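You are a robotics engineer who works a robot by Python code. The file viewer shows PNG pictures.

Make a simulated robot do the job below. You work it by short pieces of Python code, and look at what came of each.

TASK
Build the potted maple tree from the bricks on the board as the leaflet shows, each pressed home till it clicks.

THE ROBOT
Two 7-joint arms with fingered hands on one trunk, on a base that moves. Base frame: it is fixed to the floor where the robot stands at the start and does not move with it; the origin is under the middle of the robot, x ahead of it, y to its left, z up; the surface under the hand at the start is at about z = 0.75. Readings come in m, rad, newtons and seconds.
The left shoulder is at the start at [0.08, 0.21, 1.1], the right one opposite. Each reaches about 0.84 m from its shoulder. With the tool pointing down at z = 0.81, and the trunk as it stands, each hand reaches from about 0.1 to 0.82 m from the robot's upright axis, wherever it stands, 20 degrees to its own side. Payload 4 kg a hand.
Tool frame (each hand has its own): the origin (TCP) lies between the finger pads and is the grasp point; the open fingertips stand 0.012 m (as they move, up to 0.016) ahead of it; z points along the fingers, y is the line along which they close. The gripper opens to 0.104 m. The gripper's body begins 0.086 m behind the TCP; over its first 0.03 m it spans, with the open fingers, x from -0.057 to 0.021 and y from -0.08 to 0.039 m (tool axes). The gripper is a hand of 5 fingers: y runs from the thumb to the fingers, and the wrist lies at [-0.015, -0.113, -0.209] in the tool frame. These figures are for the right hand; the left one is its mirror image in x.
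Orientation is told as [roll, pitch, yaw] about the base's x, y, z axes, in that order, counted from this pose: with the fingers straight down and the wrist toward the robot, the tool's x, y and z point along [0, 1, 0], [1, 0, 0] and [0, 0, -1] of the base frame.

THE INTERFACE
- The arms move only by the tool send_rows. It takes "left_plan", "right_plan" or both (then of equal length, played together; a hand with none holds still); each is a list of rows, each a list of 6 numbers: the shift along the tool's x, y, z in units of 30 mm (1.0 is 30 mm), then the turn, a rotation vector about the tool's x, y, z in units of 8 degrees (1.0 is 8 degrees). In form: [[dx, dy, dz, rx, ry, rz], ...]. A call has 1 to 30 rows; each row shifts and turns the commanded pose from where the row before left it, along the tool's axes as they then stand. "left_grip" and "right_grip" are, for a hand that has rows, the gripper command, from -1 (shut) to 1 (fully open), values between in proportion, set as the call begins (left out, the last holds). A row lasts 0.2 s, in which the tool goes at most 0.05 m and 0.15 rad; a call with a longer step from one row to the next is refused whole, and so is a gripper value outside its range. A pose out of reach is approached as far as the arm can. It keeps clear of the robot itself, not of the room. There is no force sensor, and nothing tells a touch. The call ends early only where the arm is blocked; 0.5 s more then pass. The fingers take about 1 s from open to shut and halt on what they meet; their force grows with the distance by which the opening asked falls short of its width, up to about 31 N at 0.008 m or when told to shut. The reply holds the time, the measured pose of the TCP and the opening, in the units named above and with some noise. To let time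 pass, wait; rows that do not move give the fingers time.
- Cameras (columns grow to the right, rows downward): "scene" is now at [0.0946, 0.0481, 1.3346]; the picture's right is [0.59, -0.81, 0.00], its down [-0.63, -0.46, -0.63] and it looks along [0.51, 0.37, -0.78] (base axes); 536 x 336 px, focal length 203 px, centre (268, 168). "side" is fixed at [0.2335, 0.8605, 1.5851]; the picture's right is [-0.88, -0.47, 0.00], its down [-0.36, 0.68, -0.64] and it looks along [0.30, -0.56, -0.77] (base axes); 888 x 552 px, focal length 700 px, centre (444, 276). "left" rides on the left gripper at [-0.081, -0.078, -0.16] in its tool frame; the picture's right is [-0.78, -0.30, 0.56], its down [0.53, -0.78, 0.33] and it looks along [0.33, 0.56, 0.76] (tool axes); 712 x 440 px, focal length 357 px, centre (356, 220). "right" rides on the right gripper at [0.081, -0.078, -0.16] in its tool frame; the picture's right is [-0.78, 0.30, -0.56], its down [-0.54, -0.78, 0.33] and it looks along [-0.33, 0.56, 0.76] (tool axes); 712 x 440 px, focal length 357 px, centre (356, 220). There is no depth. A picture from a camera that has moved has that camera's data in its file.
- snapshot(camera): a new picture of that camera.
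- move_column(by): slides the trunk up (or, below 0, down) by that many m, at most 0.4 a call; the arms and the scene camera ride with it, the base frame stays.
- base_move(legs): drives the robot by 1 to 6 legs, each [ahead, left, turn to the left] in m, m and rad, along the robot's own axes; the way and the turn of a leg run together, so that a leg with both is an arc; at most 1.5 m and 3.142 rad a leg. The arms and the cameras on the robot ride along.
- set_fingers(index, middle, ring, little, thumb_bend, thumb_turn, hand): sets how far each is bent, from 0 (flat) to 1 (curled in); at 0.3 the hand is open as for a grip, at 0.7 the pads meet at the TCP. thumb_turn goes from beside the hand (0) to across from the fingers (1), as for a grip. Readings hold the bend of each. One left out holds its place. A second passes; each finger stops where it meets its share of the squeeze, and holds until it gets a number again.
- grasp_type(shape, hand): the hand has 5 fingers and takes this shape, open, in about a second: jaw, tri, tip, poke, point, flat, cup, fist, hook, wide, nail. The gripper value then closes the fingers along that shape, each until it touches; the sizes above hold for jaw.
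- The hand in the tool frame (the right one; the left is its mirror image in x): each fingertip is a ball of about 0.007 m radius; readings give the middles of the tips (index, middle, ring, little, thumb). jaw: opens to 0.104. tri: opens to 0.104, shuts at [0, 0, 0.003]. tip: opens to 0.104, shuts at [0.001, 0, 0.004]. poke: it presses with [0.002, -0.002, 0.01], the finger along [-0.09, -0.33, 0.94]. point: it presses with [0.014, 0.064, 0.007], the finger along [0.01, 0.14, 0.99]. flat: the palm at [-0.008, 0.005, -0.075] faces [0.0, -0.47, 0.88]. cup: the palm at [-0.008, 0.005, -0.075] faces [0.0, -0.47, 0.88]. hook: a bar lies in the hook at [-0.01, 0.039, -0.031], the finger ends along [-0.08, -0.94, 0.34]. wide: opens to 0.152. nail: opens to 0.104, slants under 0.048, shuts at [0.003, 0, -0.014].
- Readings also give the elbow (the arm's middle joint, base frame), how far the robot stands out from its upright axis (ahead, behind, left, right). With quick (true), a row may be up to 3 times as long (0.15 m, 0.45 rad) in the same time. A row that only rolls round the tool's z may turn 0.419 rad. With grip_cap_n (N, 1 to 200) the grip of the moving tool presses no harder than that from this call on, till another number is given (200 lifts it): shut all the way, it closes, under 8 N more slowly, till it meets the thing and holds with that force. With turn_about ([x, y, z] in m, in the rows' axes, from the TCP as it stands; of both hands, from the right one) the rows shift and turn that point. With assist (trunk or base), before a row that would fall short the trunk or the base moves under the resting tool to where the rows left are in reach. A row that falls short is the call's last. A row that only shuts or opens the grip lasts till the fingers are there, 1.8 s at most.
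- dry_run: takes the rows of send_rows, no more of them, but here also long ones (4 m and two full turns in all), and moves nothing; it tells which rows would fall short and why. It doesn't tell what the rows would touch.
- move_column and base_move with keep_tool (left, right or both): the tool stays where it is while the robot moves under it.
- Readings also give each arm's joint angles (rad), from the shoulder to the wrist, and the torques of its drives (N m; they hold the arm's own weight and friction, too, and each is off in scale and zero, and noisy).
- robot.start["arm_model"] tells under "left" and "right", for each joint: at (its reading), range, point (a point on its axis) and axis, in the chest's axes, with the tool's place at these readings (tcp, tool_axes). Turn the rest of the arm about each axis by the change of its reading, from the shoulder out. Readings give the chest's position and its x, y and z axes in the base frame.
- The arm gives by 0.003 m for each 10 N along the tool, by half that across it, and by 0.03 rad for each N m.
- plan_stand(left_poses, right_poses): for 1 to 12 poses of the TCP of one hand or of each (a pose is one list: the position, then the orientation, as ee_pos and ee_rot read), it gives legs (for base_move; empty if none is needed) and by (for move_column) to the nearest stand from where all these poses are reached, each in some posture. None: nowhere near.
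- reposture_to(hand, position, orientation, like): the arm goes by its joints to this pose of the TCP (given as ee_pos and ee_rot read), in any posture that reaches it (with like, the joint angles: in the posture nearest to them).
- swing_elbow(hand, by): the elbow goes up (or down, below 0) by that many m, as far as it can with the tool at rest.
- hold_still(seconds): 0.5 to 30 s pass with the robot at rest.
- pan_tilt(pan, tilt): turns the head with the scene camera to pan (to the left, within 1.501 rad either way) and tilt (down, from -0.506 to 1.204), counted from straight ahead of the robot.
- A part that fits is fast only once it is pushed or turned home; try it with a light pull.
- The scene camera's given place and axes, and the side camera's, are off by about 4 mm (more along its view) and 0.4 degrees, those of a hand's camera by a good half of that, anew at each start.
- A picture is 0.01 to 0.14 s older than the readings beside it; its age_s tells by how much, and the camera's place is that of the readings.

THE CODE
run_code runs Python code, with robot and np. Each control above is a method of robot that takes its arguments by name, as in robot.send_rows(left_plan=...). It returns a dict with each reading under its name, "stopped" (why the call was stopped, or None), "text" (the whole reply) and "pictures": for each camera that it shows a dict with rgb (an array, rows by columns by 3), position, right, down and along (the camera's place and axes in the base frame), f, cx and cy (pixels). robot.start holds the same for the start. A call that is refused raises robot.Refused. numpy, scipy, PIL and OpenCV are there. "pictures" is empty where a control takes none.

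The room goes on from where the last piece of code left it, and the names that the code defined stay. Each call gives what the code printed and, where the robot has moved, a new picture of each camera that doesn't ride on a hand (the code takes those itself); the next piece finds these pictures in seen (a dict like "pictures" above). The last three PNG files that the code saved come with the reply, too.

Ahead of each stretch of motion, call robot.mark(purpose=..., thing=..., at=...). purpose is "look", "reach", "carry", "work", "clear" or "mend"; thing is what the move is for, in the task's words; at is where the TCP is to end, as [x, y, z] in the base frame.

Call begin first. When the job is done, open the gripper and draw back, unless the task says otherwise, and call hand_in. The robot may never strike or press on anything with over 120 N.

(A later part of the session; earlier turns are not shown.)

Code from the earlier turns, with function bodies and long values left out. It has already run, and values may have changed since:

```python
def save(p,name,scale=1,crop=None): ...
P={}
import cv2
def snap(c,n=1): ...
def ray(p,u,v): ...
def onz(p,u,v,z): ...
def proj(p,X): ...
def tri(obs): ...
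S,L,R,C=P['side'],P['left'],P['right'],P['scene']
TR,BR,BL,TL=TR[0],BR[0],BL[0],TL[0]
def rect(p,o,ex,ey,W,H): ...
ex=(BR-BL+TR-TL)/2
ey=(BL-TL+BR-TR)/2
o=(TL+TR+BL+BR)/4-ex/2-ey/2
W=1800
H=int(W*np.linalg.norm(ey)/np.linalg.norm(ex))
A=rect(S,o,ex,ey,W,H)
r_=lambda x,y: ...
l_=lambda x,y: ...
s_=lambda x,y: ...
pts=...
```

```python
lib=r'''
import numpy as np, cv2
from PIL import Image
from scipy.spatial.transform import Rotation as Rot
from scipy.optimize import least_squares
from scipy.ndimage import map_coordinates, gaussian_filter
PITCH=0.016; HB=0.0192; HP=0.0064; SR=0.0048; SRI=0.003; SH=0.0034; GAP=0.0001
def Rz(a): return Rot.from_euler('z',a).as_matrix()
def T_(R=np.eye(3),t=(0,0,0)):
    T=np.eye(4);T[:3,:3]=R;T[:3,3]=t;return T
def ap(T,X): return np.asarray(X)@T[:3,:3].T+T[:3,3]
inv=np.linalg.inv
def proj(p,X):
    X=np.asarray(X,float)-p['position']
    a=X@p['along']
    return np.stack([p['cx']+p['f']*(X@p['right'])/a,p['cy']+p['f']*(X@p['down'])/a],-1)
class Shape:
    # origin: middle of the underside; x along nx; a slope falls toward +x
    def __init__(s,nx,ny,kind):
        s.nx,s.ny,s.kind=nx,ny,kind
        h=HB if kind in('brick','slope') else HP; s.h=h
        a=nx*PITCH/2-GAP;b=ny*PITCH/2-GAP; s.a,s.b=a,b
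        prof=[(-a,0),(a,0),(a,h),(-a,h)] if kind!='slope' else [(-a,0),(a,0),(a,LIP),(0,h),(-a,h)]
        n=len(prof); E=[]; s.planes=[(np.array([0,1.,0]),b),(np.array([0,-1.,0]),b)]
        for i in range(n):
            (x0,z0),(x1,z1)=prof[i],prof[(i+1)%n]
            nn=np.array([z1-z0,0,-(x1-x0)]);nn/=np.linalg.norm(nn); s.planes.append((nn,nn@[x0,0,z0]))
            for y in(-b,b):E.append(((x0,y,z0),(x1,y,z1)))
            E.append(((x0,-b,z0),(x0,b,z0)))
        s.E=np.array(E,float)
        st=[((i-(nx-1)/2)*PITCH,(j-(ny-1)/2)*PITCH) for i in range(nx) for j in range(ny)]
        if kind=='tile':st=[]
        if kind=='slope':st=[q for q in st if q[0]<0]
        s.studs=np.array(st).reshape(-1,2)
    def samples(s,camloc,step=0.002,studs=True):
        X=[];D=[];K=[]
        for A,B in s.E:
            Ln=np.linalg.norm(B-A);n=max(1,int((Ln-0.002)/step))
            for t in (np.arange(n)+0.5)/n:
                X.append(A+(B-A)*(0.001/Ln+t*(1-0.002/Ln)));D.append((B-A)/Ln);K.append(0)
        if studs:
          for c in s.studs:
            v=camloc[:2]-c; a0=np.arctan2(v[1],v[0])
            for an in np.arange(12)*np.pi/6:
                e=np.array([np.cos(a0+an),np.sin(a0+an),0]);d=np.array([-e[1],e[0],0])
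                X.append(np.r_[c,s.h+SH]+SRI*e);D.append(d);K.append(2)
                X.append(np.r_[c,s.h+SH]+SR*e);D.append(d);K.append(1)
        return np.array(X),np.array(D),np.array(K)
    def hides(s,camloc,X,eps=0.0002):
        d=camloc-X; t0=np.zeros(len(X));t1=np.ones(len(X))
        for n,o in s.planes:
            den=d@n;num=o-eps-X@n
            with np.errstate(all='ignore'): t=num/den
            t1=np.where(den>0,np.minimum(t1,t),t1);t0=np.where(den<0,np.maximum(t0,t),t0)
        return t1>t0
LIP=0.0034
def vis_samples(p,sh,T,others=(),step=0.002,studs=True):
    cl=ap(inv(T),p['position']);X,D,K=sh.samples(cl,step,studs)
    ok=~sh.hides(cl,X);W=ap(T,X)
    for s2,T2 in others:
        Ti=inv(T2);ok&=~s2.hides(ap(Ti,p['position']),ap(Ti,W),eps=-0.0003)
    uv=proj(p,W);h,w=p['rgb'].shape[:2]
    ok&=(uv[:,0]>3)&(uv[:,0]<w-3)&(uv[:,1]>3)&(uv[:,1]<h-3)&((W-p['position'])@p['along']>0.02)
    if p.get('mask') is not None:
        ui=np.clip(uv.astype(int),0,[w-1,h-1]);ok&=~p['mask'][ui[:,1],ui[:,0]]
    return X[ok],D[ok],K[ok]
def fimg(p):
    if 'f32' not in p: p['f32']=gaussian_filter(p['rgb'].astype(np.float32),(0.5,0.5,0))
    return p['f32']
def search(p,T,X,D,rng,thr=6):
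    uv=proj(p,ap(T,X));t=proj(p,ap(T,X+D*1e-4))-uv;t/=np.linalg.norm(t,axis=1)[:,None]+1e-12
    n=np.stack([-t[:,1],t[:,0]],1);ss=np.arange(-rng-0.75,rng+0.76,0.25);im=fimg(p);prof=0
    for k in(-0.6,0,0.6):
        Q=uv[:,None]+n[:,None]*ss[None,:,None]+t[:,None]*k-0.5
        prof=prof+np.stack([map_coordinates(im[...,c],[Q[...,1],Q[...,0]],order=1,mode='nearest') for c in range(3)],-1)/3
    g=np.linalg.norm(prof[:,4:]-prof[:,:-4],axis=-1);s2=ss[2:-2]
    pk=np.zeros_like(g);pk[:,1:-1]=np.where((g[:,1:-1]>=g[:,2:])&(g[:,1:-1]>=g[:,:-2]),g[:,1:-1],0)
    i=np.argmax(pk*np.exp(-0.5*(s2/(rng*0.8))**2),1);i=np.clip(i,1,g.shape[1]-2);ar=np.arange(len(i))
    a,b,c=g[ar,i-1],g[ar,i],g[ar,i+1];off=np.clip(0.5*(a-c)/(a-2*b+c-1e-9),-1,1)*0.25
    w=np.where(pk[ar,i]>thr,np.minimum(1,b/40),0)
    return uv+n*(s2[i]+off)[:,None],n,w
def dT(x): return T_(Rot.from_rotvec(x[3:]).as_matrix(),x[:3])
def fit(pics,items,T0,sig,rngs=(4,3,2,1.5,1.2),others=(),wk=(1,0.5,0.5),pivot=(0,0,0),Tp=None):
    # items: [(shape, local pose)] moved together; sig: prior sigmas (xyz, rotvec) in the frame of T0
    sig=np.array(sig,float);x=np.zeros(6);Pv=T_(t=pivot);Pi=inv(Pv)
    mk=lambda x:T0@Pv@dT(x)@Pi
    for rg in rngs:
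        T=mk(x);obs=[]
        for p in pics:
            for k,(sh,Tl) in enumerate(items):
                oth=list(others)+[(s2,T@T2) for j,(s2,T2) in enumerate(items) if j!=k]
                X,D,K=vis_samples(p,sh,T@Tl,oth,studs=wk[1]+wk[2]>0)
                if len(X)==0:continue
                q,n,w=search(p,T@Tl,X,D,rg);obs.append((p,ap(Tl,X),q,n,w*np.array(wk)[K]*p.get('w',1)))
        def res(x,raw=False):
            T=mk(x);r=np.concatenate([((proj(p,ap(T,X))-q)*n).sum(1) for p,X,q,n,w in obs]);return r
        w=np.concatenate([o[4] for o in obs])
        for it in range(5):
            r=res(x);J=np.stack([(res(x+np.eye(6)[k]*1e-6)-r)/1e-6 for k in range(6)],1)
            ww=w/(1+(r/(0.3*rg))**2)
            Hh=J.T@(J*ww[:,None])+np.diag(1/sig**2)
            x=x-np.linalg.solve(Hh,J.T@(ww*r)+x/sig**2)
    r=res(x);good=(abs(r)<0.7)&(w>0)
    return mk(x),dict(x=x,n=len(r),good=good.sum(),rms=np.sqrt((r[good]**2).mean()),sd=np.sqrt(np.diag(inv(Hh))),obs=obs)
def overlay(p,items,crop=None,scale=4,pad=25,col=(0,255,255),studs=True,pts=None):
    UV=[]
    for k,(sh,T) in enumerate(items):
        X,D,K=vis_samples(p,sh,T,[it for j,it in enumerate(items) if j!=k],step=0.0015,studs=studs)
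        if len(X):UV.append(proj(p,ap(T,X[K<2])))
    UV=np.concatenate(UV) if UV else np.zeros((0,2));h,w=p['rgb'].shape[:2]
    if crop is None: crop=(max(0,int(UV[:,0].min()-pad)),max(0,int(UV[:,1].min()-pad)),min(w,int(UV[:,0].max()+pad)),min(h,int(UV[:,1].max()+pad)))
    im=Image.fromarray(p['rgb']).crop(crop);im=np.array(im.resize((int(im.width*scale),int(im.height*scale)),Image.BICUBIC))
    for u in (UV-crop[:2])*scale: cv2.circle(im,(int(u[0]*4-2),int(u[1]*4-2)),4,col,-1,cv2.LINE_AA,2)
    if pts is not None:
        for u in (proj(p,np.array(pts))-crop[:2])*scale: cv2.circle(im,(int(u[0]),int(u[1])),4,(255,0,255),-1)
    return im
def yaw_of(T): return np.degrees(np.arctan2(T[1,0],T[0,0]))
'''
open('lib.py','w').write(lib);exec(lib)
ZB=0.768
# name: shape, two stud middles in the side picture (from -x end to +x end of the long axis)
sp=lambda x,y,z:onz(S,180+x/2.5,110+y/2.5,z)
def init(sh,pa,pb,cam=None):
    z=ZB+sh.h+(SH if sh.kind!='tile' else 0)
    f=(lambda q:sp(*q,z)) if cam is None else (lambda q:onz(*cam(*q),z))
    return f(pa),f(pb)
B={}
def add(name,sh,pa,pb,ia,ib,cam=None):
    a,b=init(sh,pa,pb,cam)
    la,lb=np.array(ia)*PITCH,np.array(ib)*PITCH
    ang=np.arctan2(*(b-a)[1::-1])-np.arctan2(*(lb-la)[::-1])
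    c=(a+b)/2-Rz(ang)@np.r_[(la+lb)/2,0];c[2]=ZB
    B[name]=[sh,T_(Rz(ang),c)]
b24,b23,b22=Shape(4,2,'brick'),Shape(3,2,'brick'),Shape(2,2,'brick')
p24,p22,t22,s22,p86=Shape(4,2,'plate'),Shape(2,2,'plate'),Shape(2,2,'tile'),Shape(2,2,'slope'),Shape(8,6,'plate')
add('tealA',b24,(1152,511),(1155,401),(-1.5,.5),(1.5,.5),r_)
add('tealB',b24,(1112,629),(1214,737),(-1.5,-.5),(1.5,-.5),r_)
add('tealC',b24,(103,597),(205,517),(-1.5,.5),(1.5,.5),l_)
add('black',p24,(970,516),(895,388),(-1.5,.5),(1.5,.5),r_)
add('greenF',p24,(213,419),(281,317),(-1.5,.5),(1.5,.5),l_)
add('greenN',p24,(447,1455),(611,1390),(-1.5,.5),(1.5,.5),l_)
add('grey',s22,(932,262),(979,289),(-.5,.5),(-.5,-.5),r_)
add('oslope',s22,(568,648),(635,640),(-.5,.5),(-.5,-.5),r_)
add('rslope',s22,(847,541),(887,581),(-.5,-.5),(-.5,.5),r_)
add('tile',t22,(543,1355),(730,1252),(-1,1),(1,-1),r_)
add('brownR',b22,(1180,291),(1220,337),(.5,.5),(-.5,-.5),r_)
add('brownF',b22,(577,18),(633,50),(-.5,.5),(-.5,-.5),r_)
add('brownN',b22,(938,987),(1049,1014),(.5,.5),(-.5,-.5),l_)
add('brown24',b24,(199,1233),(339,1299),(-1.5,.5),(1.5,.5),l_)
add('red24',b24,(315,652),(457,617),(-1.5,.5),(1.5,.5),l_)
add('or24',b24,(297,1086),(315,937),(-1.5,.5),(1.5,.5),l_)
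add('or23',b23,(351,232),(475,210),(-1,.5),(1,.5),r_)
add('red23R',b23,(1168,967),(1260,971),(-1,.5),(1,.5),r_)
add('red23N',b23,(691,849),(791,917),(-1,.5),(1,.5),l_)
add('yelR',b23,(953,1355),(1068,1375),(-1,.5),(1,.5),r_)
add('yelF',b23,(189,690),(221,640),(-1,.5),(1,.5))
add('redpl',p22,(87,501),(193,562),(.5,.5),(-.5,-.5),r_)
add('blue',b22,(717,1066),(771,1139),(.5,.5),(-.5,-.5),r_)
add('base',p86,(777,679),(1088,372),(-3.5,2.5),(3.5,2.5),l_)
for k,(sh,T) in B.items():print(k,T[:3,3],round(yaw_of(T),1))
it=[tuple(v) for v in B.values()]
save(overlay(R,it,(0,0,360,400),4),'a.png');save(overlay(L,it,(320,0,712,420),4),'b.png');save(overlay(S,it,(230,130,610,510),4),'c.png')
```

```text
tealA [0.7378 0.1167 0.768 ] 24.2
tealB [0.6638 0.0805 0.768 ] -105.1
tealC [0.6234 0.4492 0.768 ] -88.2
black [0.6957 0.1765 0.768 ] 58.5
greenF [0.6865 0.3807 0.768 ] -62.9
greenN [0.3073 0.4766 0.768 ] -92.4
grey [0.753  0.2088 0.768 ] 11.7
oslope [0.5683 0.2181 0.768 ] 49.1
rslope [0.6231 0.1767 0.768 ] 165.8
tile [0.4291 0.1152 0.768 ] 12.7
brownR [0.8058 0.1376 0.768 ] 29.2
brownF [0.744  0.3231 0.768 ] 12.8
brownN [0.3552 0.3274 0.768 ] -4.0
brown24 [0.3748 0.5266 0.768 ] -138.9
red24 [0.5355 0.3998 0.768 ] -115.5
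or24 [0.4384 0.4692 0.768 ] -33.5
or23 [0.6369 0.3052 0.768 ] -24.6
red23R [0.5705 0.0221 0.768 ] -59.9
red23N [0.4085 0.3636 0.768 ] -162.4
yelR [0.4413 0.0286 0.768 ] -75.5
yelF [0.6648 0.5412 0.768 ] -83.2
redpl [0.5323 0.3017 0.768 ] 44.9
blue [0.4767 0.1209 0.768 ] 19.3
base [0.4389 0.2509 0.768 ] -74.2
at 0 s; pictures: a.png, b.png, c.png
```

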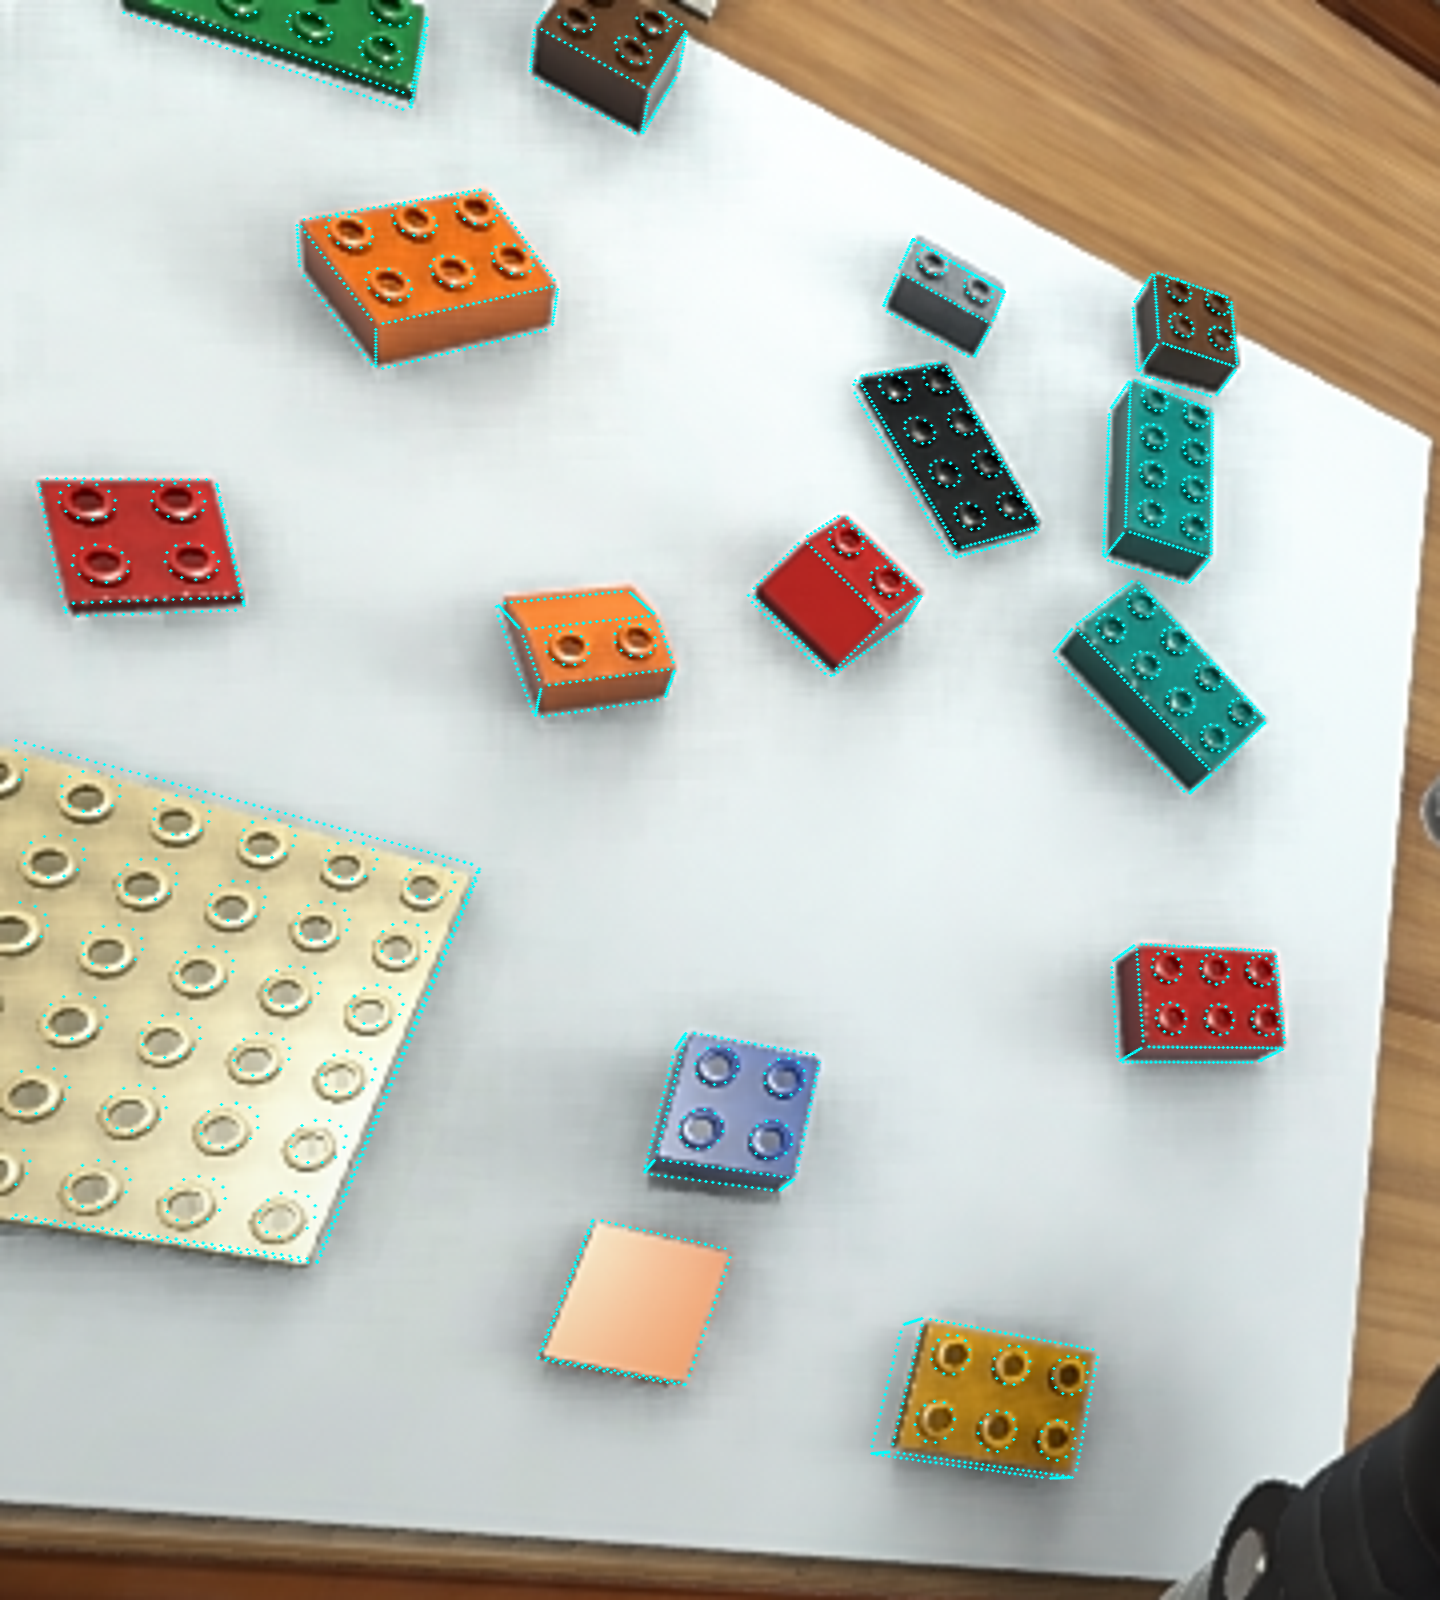

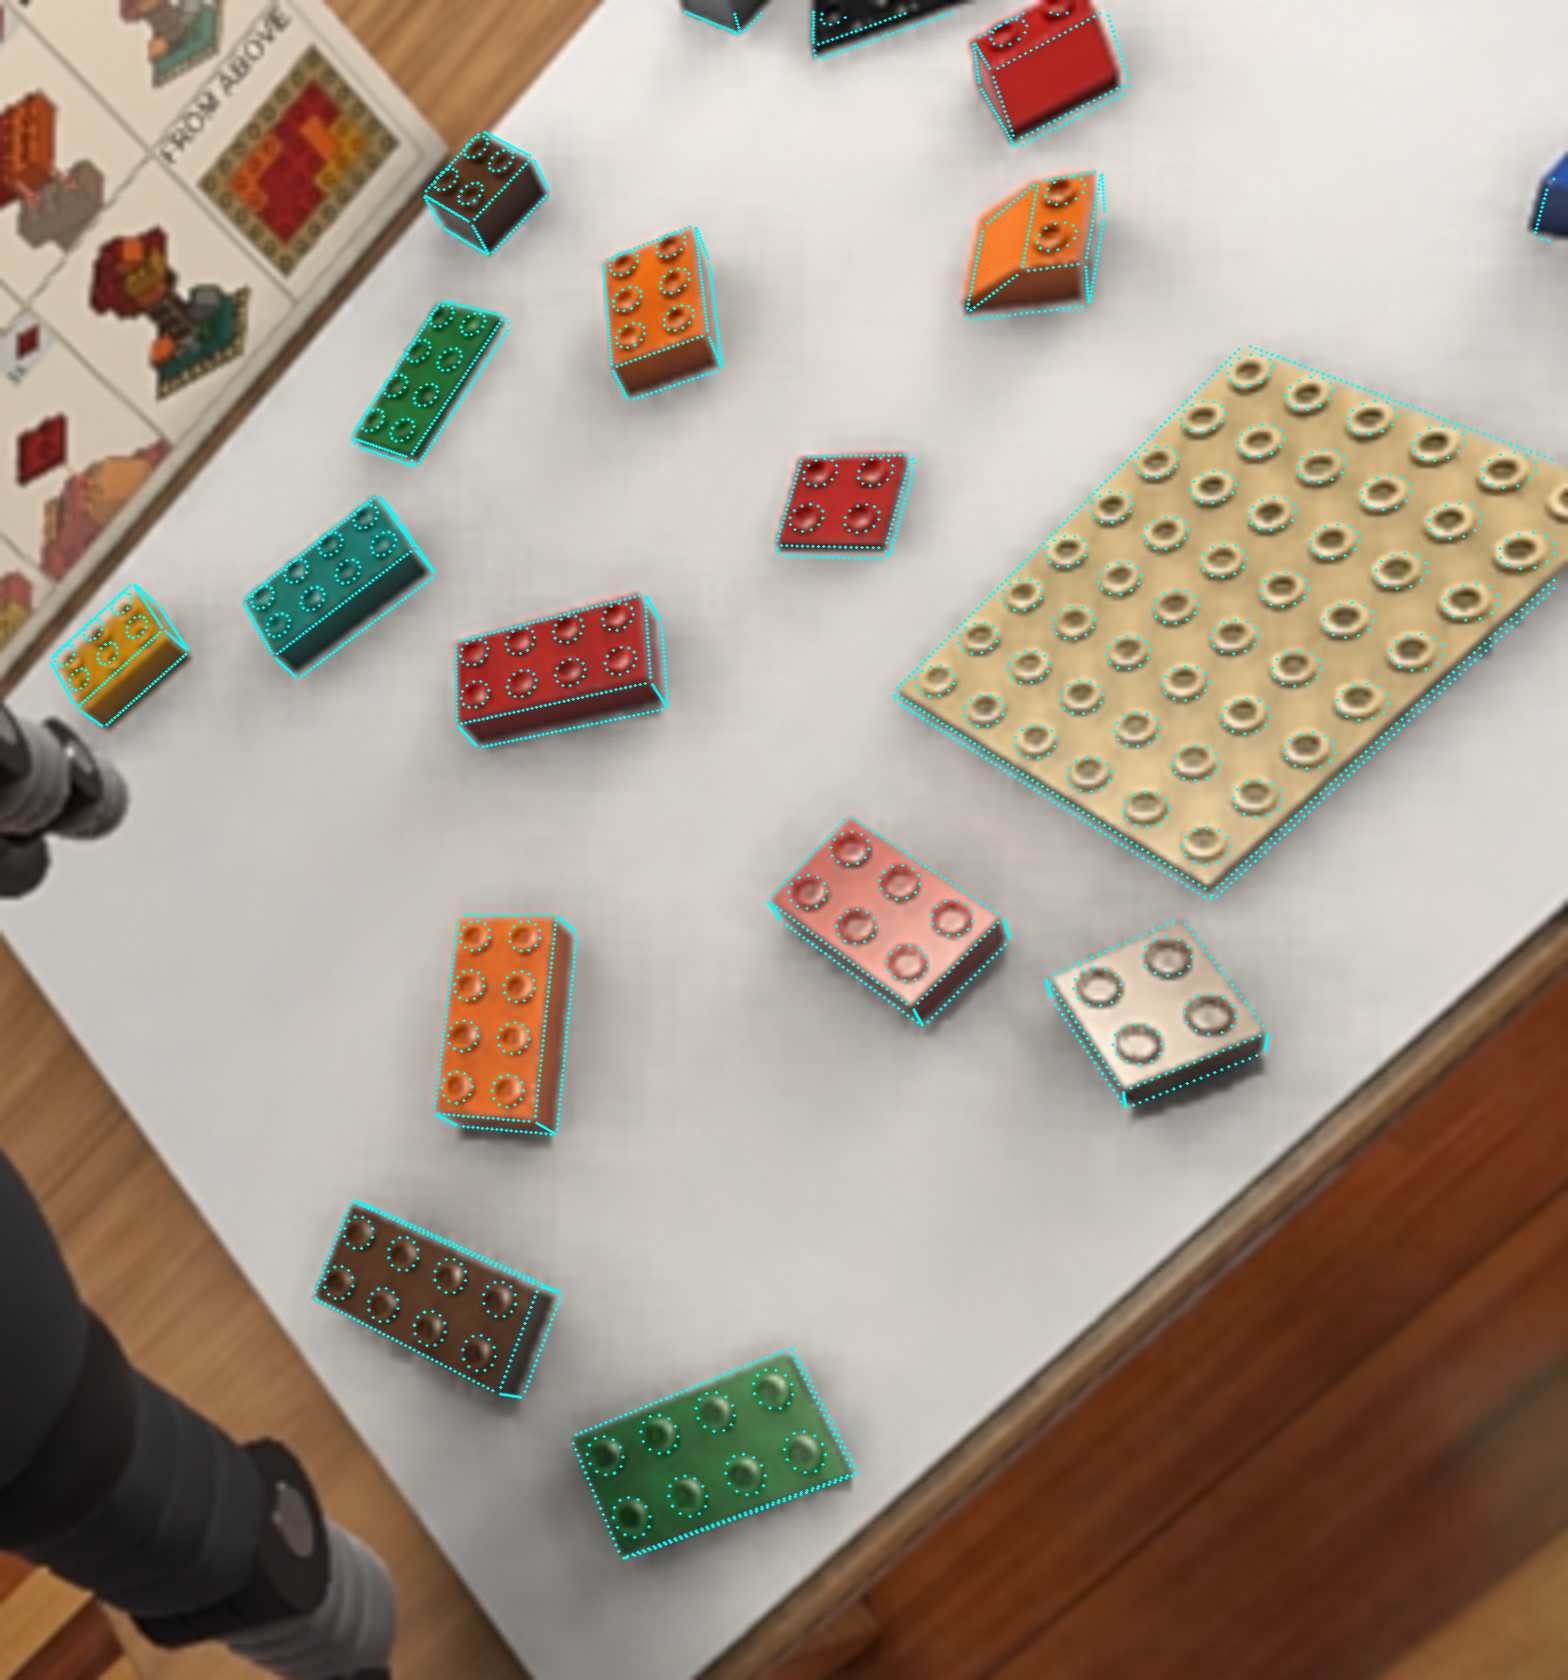

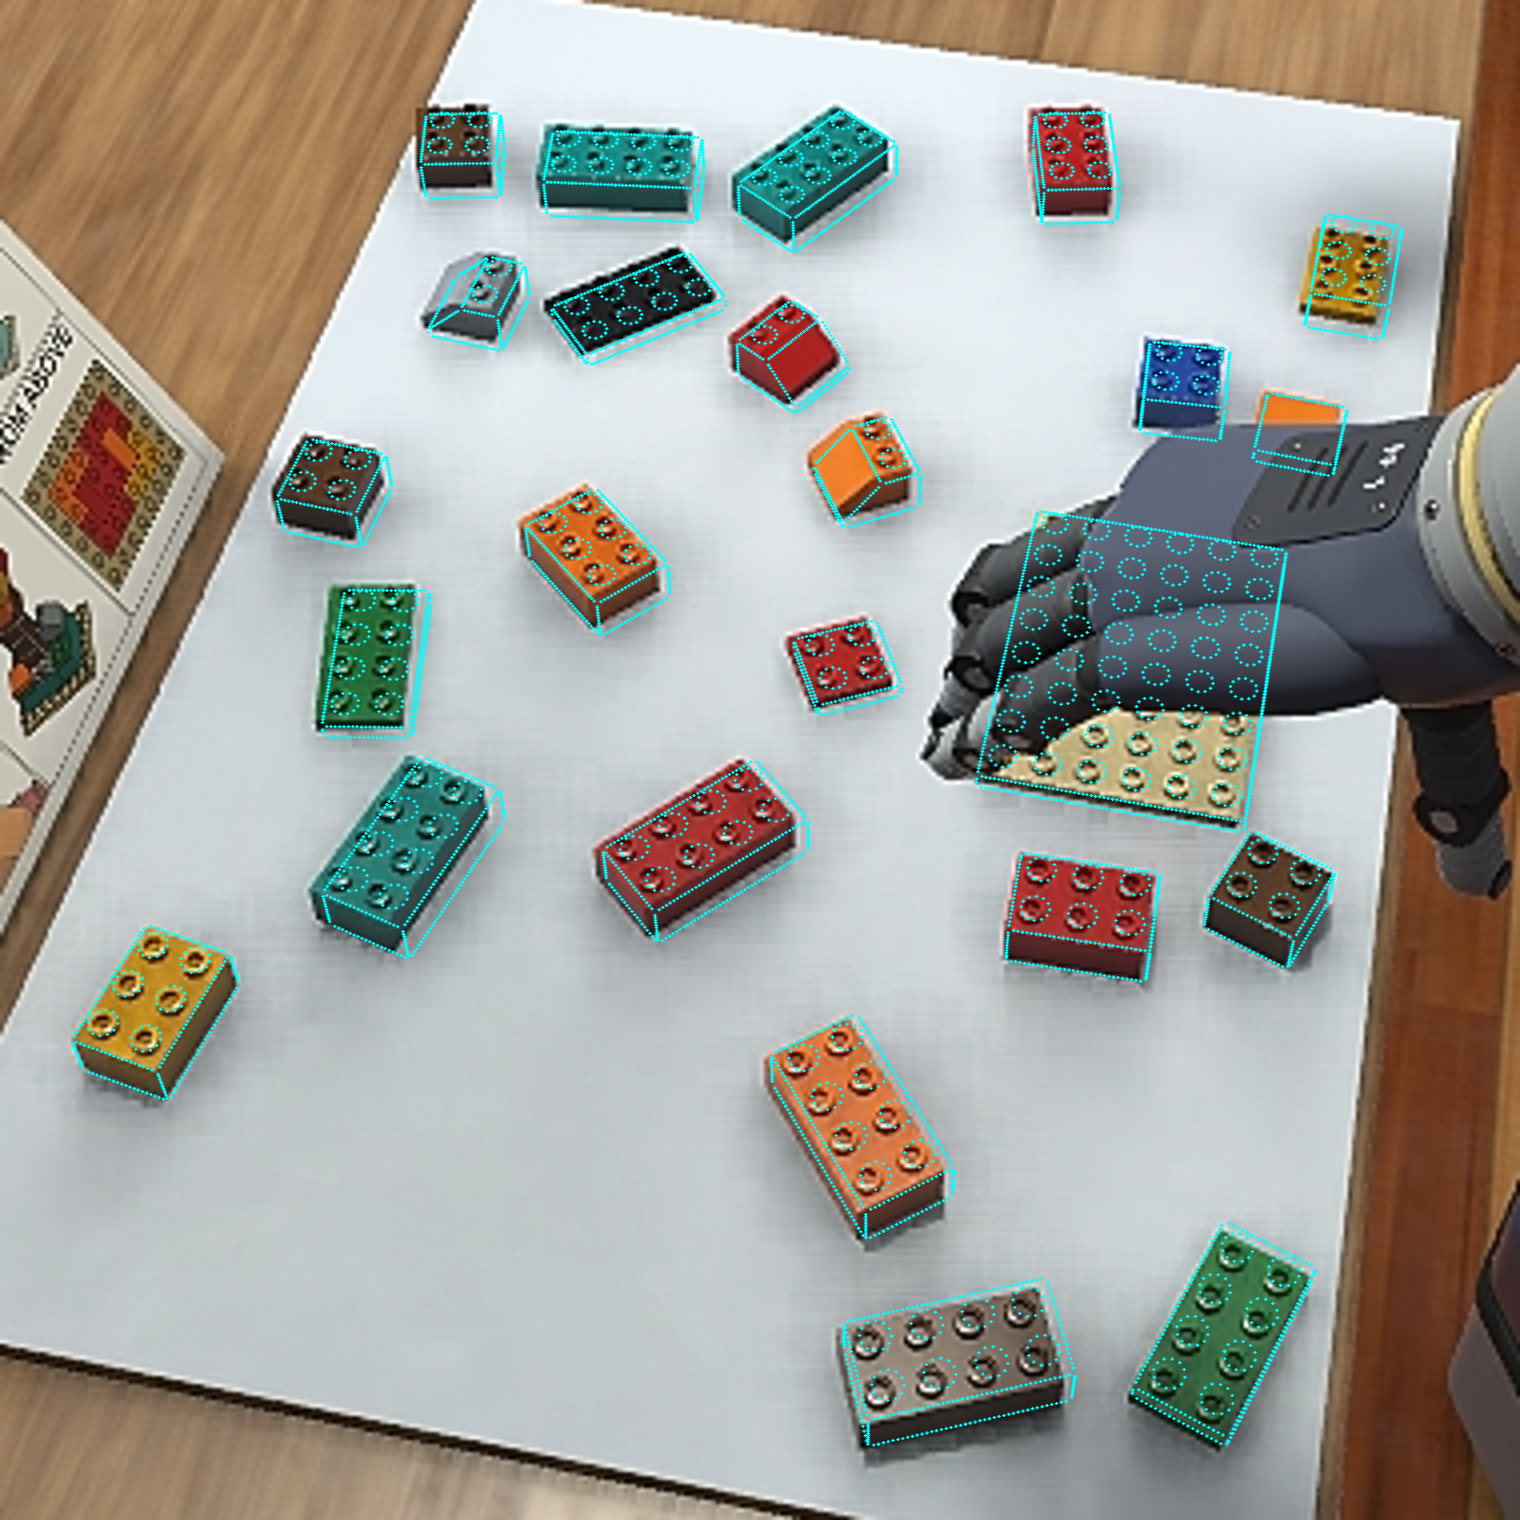

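```python
lib2=r'''
DIM=dict(P=0.016,HB=0.0192,HP=0.0064,SR=0.0048,SRI=0.003,SH=0.0034,GAP=0.0001,LIP=0.0034,H0=0.0064)
DK=list(DIM)
class Shape:
    def __init__(s,nx,ny,kind,dim=None):
        s.nx,s.ny,s.kind=nx,ny,kind;s.set(dim or DIM)
    def set(s,d):
        s.d=d=dict(d);nx,ny,kind=s.nx,s.ny,s.kind;Pp=d['P']
        h=d['HB'] if kind in('brick','slope') else d['H0'] if kind=='base' else d['HP']; s.h=h
        a=nx*Pp/2-d['GAP'];b=ny*Pp/2-d['GAP']; s.a,s.b=a,b
        prof=[(-a,0),(a,0),(a,h),(-a,h)] if kind!='slope' else [(-a,0),(a,0),(a,d['LIP']),(0,h),(-a,h)]
        n=len(prof); E=[]; s.planes=[(np.array([0,1.,0]),b),(np.array([0,-1.,0]),b)]
        for i in range(n):
            (x0,z0),(x1,z1)=prof[i],prof[(i+1)%n]
            nn=np.array([z1-z0,0,-(x1-x0)]);nn/=np.linalg.norm(nn); s.planes.append((nn,nn@[x0,0,z0]))
            for y in(-b,b):E.append(((x0,y,z0),(x1,y,z1)))
            E.append(((x0,-b,z0),(x0,b,z0)))
        s.E=np.array(E,float)
        if not hasattr(s,'Ln'): s.Ln=np.linalg.norm(s.E[:,1]-s.E[:,0],axis=1)
        st=[((i-(nx-1)/2)*Pp,(j-(ny-1)/2)*Pp) for i in range(nx) for j in range(ny)]
        if kind=='tile':st=[]
        if kind=='slope':st=[q for q in st if q[0]<0]
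        s.studs=np.array(st).reshape(-1,2);return s
    def samples(s,camloc,step=0.002,studs=True):
        X=[];D=[];K=[];d=s.d
        for (A,B),Ln in zip(s.E,s.Ln):
            n=max(1,int((Ln-0.002)/step));t=(np.arange(n)+0.5)/n
            X.append(A+(B-A)*(0.001/Ln+t*(1-0.002/Ln))[:,None]);D.append(np.tile((B-A)/Ln,(n,1)));K+=[0]*n
        if studs:
          for c in s.studs:
            v=camloc[:2]-c; a0=np.arctan2(v[1],v[0])
            for an,r,z,k in((np.arange(10)*np.pi/5,d['SRI'],d['SH'],2),(np.radians([120,150,180,210,240]),d['SR'],d['SH'],1),(np.radians([-60,-30,0,30,60]),d['SR'],0.0,3)):
                e=np.stack([np.cos(a0+an),np.sin(a0+an),0*an],1)
                X.append(np.r_[c,s.h+z]+r*e);D.append(np.stack([-e[:,1],e[:,0],0*an],1));K+=[k]*len(an)
        return np.concatenate(X),np.concatenate(D),np.array(K)
    def hides(s,camloc,X,eps=0.0002):
        d=camloc-X; t0=np.zeros(len(X));t1=np.ones(len(X))
        for n,o in s.planes:
            den=d@n;num=o-eps-X@n
            with np.errstate(all='ignore'): t=num/den
            t1=np.where(den>0,np.minimum(t1,t),t1);t0=np.where(den<0,np.maximum(t0,t),t0)
        return t1>t0
def vis_idx(p,sh,T,others=(),step=0.002,studs=True):
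    cl=ap(inv(T),p['position']);X,D,K=sh.samples(cl,step,studs)
    ok=~sh.hides(cl,X);W=ap(T,X)
    for s2,T2 in others:
        Ti=inv(T2);ok&=~s2.hides(ap(Ti,p['position']),ap(Ti,W),eps=-0.0003)
    uv=proj(p,W);h,w=p['rgb'].shape[:2]
    ok&=(uv[:,0]>3)&(uv[:,0]<w-3)&(uv[:,1]>3)&(uv[:,1]<h-3)&((W-p['position'])@p['along']>0.02)
    if p.get('mask') is not None:
        ui=np.clip(uv.astype(int),0,[w-1,h-1]);ok&=~p['mask'][ui[:,1],ui[:,0]]
    return X,D,K,ok,cl
def vis_samples(p,sh,T,others=(),step=0.002,studs=True):
    X,D,K,ok,cl=vis_idx(p,sh,T,others,step,studs);return X[ok],D[ok],K[ok]
def camT(p): return T_(np.stack([p['right'],p['down'],p['along']],1),p['position'])
def withT(p,T):
    q=dict(p);q['right'],q['down'],q['along']=T[:3,0],T[:3,1],T[:3,2];q['position']=T[:3,3];return q
def corr(p,x): return withT(p,camT(p)@dT(x))
'''
open('lib2.py','w').write(lib2);exec(lib2)
for k in B:
    s=B[k][0];B[k][0]=Shape(s.nx,s.ny,{'base':'base','yelR':'plate'}.get(k,s.kind))
B['yelR'][1][:3,3]+=[0.003,-0.004,0]
m=np.zeros(S['rgb'].shape[:2],np.uint8)
cv2.fillPoly(m,[np.array([[455,325],[465,265],[505,250],[515,232],[620,230],[620,312],[520,312],[480,330]])],1);S['mask']=m>0
m=np.zeros(C['rgb'].shape[:2],bool);m[:,350:]=True;C['mask']=m
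for p in (L,R,S,C):fimg(p)
cams={'L':L,'R':R,'S':S,'C':C};cx={k:np.zeros(6) for k in cams}
csig={'L':[.002]*3+[.004]*3,'R':[.002]*3+[.004]*3,'S':[.004,.004,.008]+[.007]*3,'C':[.004,.004,.008]+[.007]*3}
names=list(B);WK=np.array([1,.4,.3,.4])
def bundle(rg,freedim):
    global ZB
    obs=[]
    for ci,c in enumerate(cams):
        p=corr(cams[c],cx[c])
        for bi,k in enumerate(names):
            sh,T=B[k];X,D,K,ok,cl=vis_idx(p,sh,T,step=0.002 if c in'LR' else 0.004)
            if c in 'SC': ok&=K==0
            if ok.sum()<4:continue
            q,n,w=search(p,T,X[ok],D[ok],rg)
            dX=[]
            for dk in DK:
                d0=dict(sh.d);d=dict(d0);d[dk]+=1e-5;dX.append((sh.set(d).samples(cl,0.002 if c in'LR' else 0.004)[0][ok]-X[ok])/1e-5);sh.set(d0)
            obs.append((ci,c,bi,k,X[ok],np.array(dX),q,n,w*WK[K[ok]]))
    N=24+3*len(names)+1+len(DK);Hh=np.zeros((N,N));g=np.zeros(N);allr={}
    for ci,c,bi,k,X,dX,q,n,w in obs:
        sh,T=B[k];f=lambda p,T,X:((proj(p,ap(T,X))-q)*n).sum(1)
        p=corr(cams[c],cx[c]);r=f(p,T,X);J=np.zeros((len(r),N));e=1e-6
        for j in range(6):J[:,ci*6+j]=(f(corr(cams[c],cx[c]+np.eye(6)[j]*e),T,X)-r)/e
        for j,jj in enumerate((0,1,5)):J[:,24+3*bi+j]=(f(p,T@dT(np.eye(6)[jj]*e),X)-r)/e
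        J[:,24+3*len(names)]=(f(p,T@dT(np.eye(6)[2]*e),X)-r)/e
        for j in range(len(DK)):J[:,N-len(DK)+j]=(f(p,T,X+dX[j]*e)-r)/e
        ww=w/(1+(r/(0.3*rg))**2);Hh+=J.T@(J*ww[:,None]);g+=J.T@(ww*r);allr.setdefault(c,[]).append(r[w>0])
    for ci,c in enumerate(cams):
        s2=1/np.array(csig[c])**2;Hh[ci*6:ci*6+6,ci*6:ci*6+6]+=np.diag(s2);g[ci*6:ci*6+6]+=s2*cx[c]
    for j in range(24,N):Hh[j,j]+=1e2
    for j,dk in enumerate(DK):Hh[N-len(DK)+j,N-len(DK)+j]+=1e6 if dk in freedim else 1e16
    d=-np.linalg.solve(Hh,g)
    for ci,c in enumerate(cams):cx[c]+=d[ci*6:ci*6+6]
    dz=d[24+3*len(names)];ZB+=dz
    for j,dk in enumerate(DK):DIM[dk]+=d[N-len(DK)+j]
    for bi,k in enumerate(names):
        a=d[24+3*bi:27+3*bi];B[k][1]=B[k][1]@dT(np.array([a[0],a[1],dz,0,0,a[2]]));B[k][0].set(DIM)
    print(rg,round(ZB,4),{k:round(v*1000,2) for k,v in DIM.items()},{c:round(np.median(abs(np.concatenate(v))),2) for c,v in allr.items()})
for rg in(4,3,3):bundle(rg,['P'])
for rg in(3,2,2,2,1.5,1.5,1.5,1.2,1.2,1.2):bundle(rg,DK)
print(cx)
it=[tuple(v) for v in B.values()]
save(overlay(corr(R,cx['R']),it,(0,0,360,400),4),'a.png');save(overlay(corr(L,cx['L']),it,(320,0,712,420),4),'b.png');save(overlay(corr(S,cx['S']),it,(230,130,610,510),4),'c.png')
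```

```text
4 0.7475 {'P': np.float64(16.51), 'HB': np.float64(19.2), 'HP': np.float64(6.4), 'SR': np.float64(4.8), 'SRI': np.float64(3.0), 'SH': np.float64(3.4), 'GAP': np.float64(0.1), 'LIP': np.float64(3.4), 'H0': np.float64(6.4)} {'L': np.float64(1.06), 'R': np.float64(0.9), 'S': np.float64(1.64), 'C': np.float64(1.51)}
3 0.7457 {'P': np.float64(16.49), 'HB': np.float64(19.2), 'HP': np.float64(6.4), 'SR': np.float64(4.8), 'SRI': np.float64(3.0), 'SH': np.float64(3.4), 'GAP': np.float64(0.1), 'LIP': np.float64(3.4), 'H0': np.float64(6.4)} {'L': np.float64(0.64), 'R': np.float64(0.49), 'S': np.float64(0.66), 'C': np.float64(0.56)}
3 0.7452 {'P': np.float64(16.48), 'HB': np.float64(19.2), 'HP': np.float64(6.4), 'SR': np.float64(4.8), 'SRI': np.float64(3.0), 'SH': np.float64(3.4), 'GAP': np.float64(0.1), 'LIP': np.float64(3.4), 'H0': np.float64(6.4)} {'L': np.float64(0.53), 'R': np.float64(0.4), 'S': np.float64(0.24), 'C': np.float64(0.3)}
3 0.7654 {'P': np.float64(15.83), 'HB': np.float64(17.96), 'HP': np.float64(4.84), 'SR': np.float64(3.93), 'SRI': np.float64(3.08), 'SH': np.float64(3.63), 'GAP': np.float64(0.2), 'LIP': np.float64(3.11), 'H0': np.float64(4.23)} {'L': np.float64(0.51), 'R': np.float64(0.38), 'S': np.float64(0.19), 'C': np.float64(0.25)}
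2 0.7672 {'P': np.float64(15.77), 'HB': np.float64(17.85), 'HP': np.float64(4.79), 'SR': np.float64(3.64), 'SRI': np.float64(3.17), 'SH': np.float64(3.73), 'GAP': np.float64(0.21), 'LIP': np.float64(3.4), 'H0': np.float64(3.81)} {'L': np.float64(0.38), 'R': np.float64(0.29), 'S': np.float64(0.17), 'C': np.float64(0.22)}
2 0.7676 {'P': np.float64(15.78), 'HB': np.float64(17.85), 'HP': np.float64(4.78), 'SR': np.float64(3.41), 'SRI': np.float64(3.24), 'SH': np.float64(3.82), 'GAP': np.float64(0.23), 'LIP': np.float64(3.69), 'H0': np.float64(3.55)} {'L': np.float64(0.36), 'R': np.float64(0.27), 'S': np.float64(0.17), 'C': np.float64(0.21)}
2 0.7677 {'P': np.float64(15.78), 'HB': np.float64(17.87), 'HP': np.float64(4.8), 'SR': np.float64(3.25), 'SRI': np.float64(3.29), 'SH': np.float64(3.88), 'GAP': np.float64(0.25), 'LIP': np.float64(3.99), 'H0': np.float64(3.42)} {'L': np.float64(0.34), 'R': np.float64(0.25), 'S': np.float64(0.17), 'C': np.float64(0.21)}
1.5 0.7677 {'P': np.float64(15.79), 'HB': np.float64(17.91), 'HP': np.float64(4.94), 'SR': np.float64(3.19), 'SRI': np.float64(3.31), 'SH': np.float64(3.87), 'GAP': np.float64(0.27), 'LIP': np.float64(4.72), 'H0': np.float64(3.55)} {'L': np.float64(0.33), 'R': np.float64(0.24), 'S': np.float64(0.17), 'C': np.float64(0.2)}
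1.5 0.7677 {'P': np.float64(15.8), 'HB': np.float64(17.93), 'HP': np.float64(5.03), 'SR': np.float64(3.15), 'SRI': np.float64(3.32), 'SH': np.float64(3.88), 'GAP': np.float64(0.29), 'LIP': np.float64(5.5), 'H0': np.float64(3.69)} {'L': np.float64(0.32), 'R': np.float64(0.23), 'S': np.float64(0.16), 'C': np.float64(0.2)}
1.5 0.7676 {'P': np.float64(15.8), 'HB': np.float64(17.95), 'HP': np.float64(5.09), 'SR': np.float64(3.11), 'SRI': np.float64(3.33), 'SH': np.float64(3.89), 'GAP': np.float64(0.3), 'LIP': np.float64(5.83), 'H0': np.float64(3.81)} {'L': np.float64(0.31), 'R': np.float64(0.23), 'S': np.float64(0.15), 'C': np.float64(0.2)}
1.2 0.7674 {'P': np.float64(15.81), 'HB': np.float64(17.97), 'HP': np.float64(5.13), 'SR': np.float64(3.1), 'SRI': np.float64(3.31), 'SH': np.float64(3.89), 'GAP': np.float64(0.31), 'LIP': np.float64(5.94), 'H0': np.float64(4.06)} {'L': np.float64(0.29), 'R': np.float64(0.22), 'S': np.float64(0.15), 'C': np.float64(0.19)}
1.2 0.7673 {'P': np.float64(15.82), 'HB': np.float64(17.99), 'HP': np.float64(5.16), 'SR': np.float64(3.09), 'SRI': np.float64(3.28), 'SH': np.float64(3.91), 'GAP': np.float64(0.31), 'LIP': np.float64(5.99), 'H0': np.float64(4.28)} {'L': np.float64(0.29), 'R': np.float64(0.22), 'S': np.float64(0.14), 'C': np.float64(0.19)}
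1.2 0.7671 {'P': np.float64(15.82), 'HB': np.float64(18.0), 'HP': np.float64(5.19), 'SR': np.float64(3.06), 'SRI': np.float64(3.22), 'SH': np.float64(3.98), 'GAP': np.float64(0.32), 'LIP': np.float64(6.02), 'H0': np.float64(4.49)} {'L': np.float64(0.29), 'R': np.float64(0.21), 'S': np.float64(0.14), 'C': np.float64(0.19)}
{'L': array([-0.0002,  0.0014, -0.0016,  0.004 ,  0.0004,  0.0008]), 'R': array([ 0.0005, -0.0008,  0.002 , -0.0001,  0.0029, -0.0011]), 'S': array([ 0.0017,  0.0005,  0.0037, -0.0002, -0.0003, -0.0022]), 'C': array([-0.0006, -0.0028,  0.003 ,  0.0018, -0.006 ,  0.0046])}
at 0 s; pictures: a.png, b.png, c.png
```

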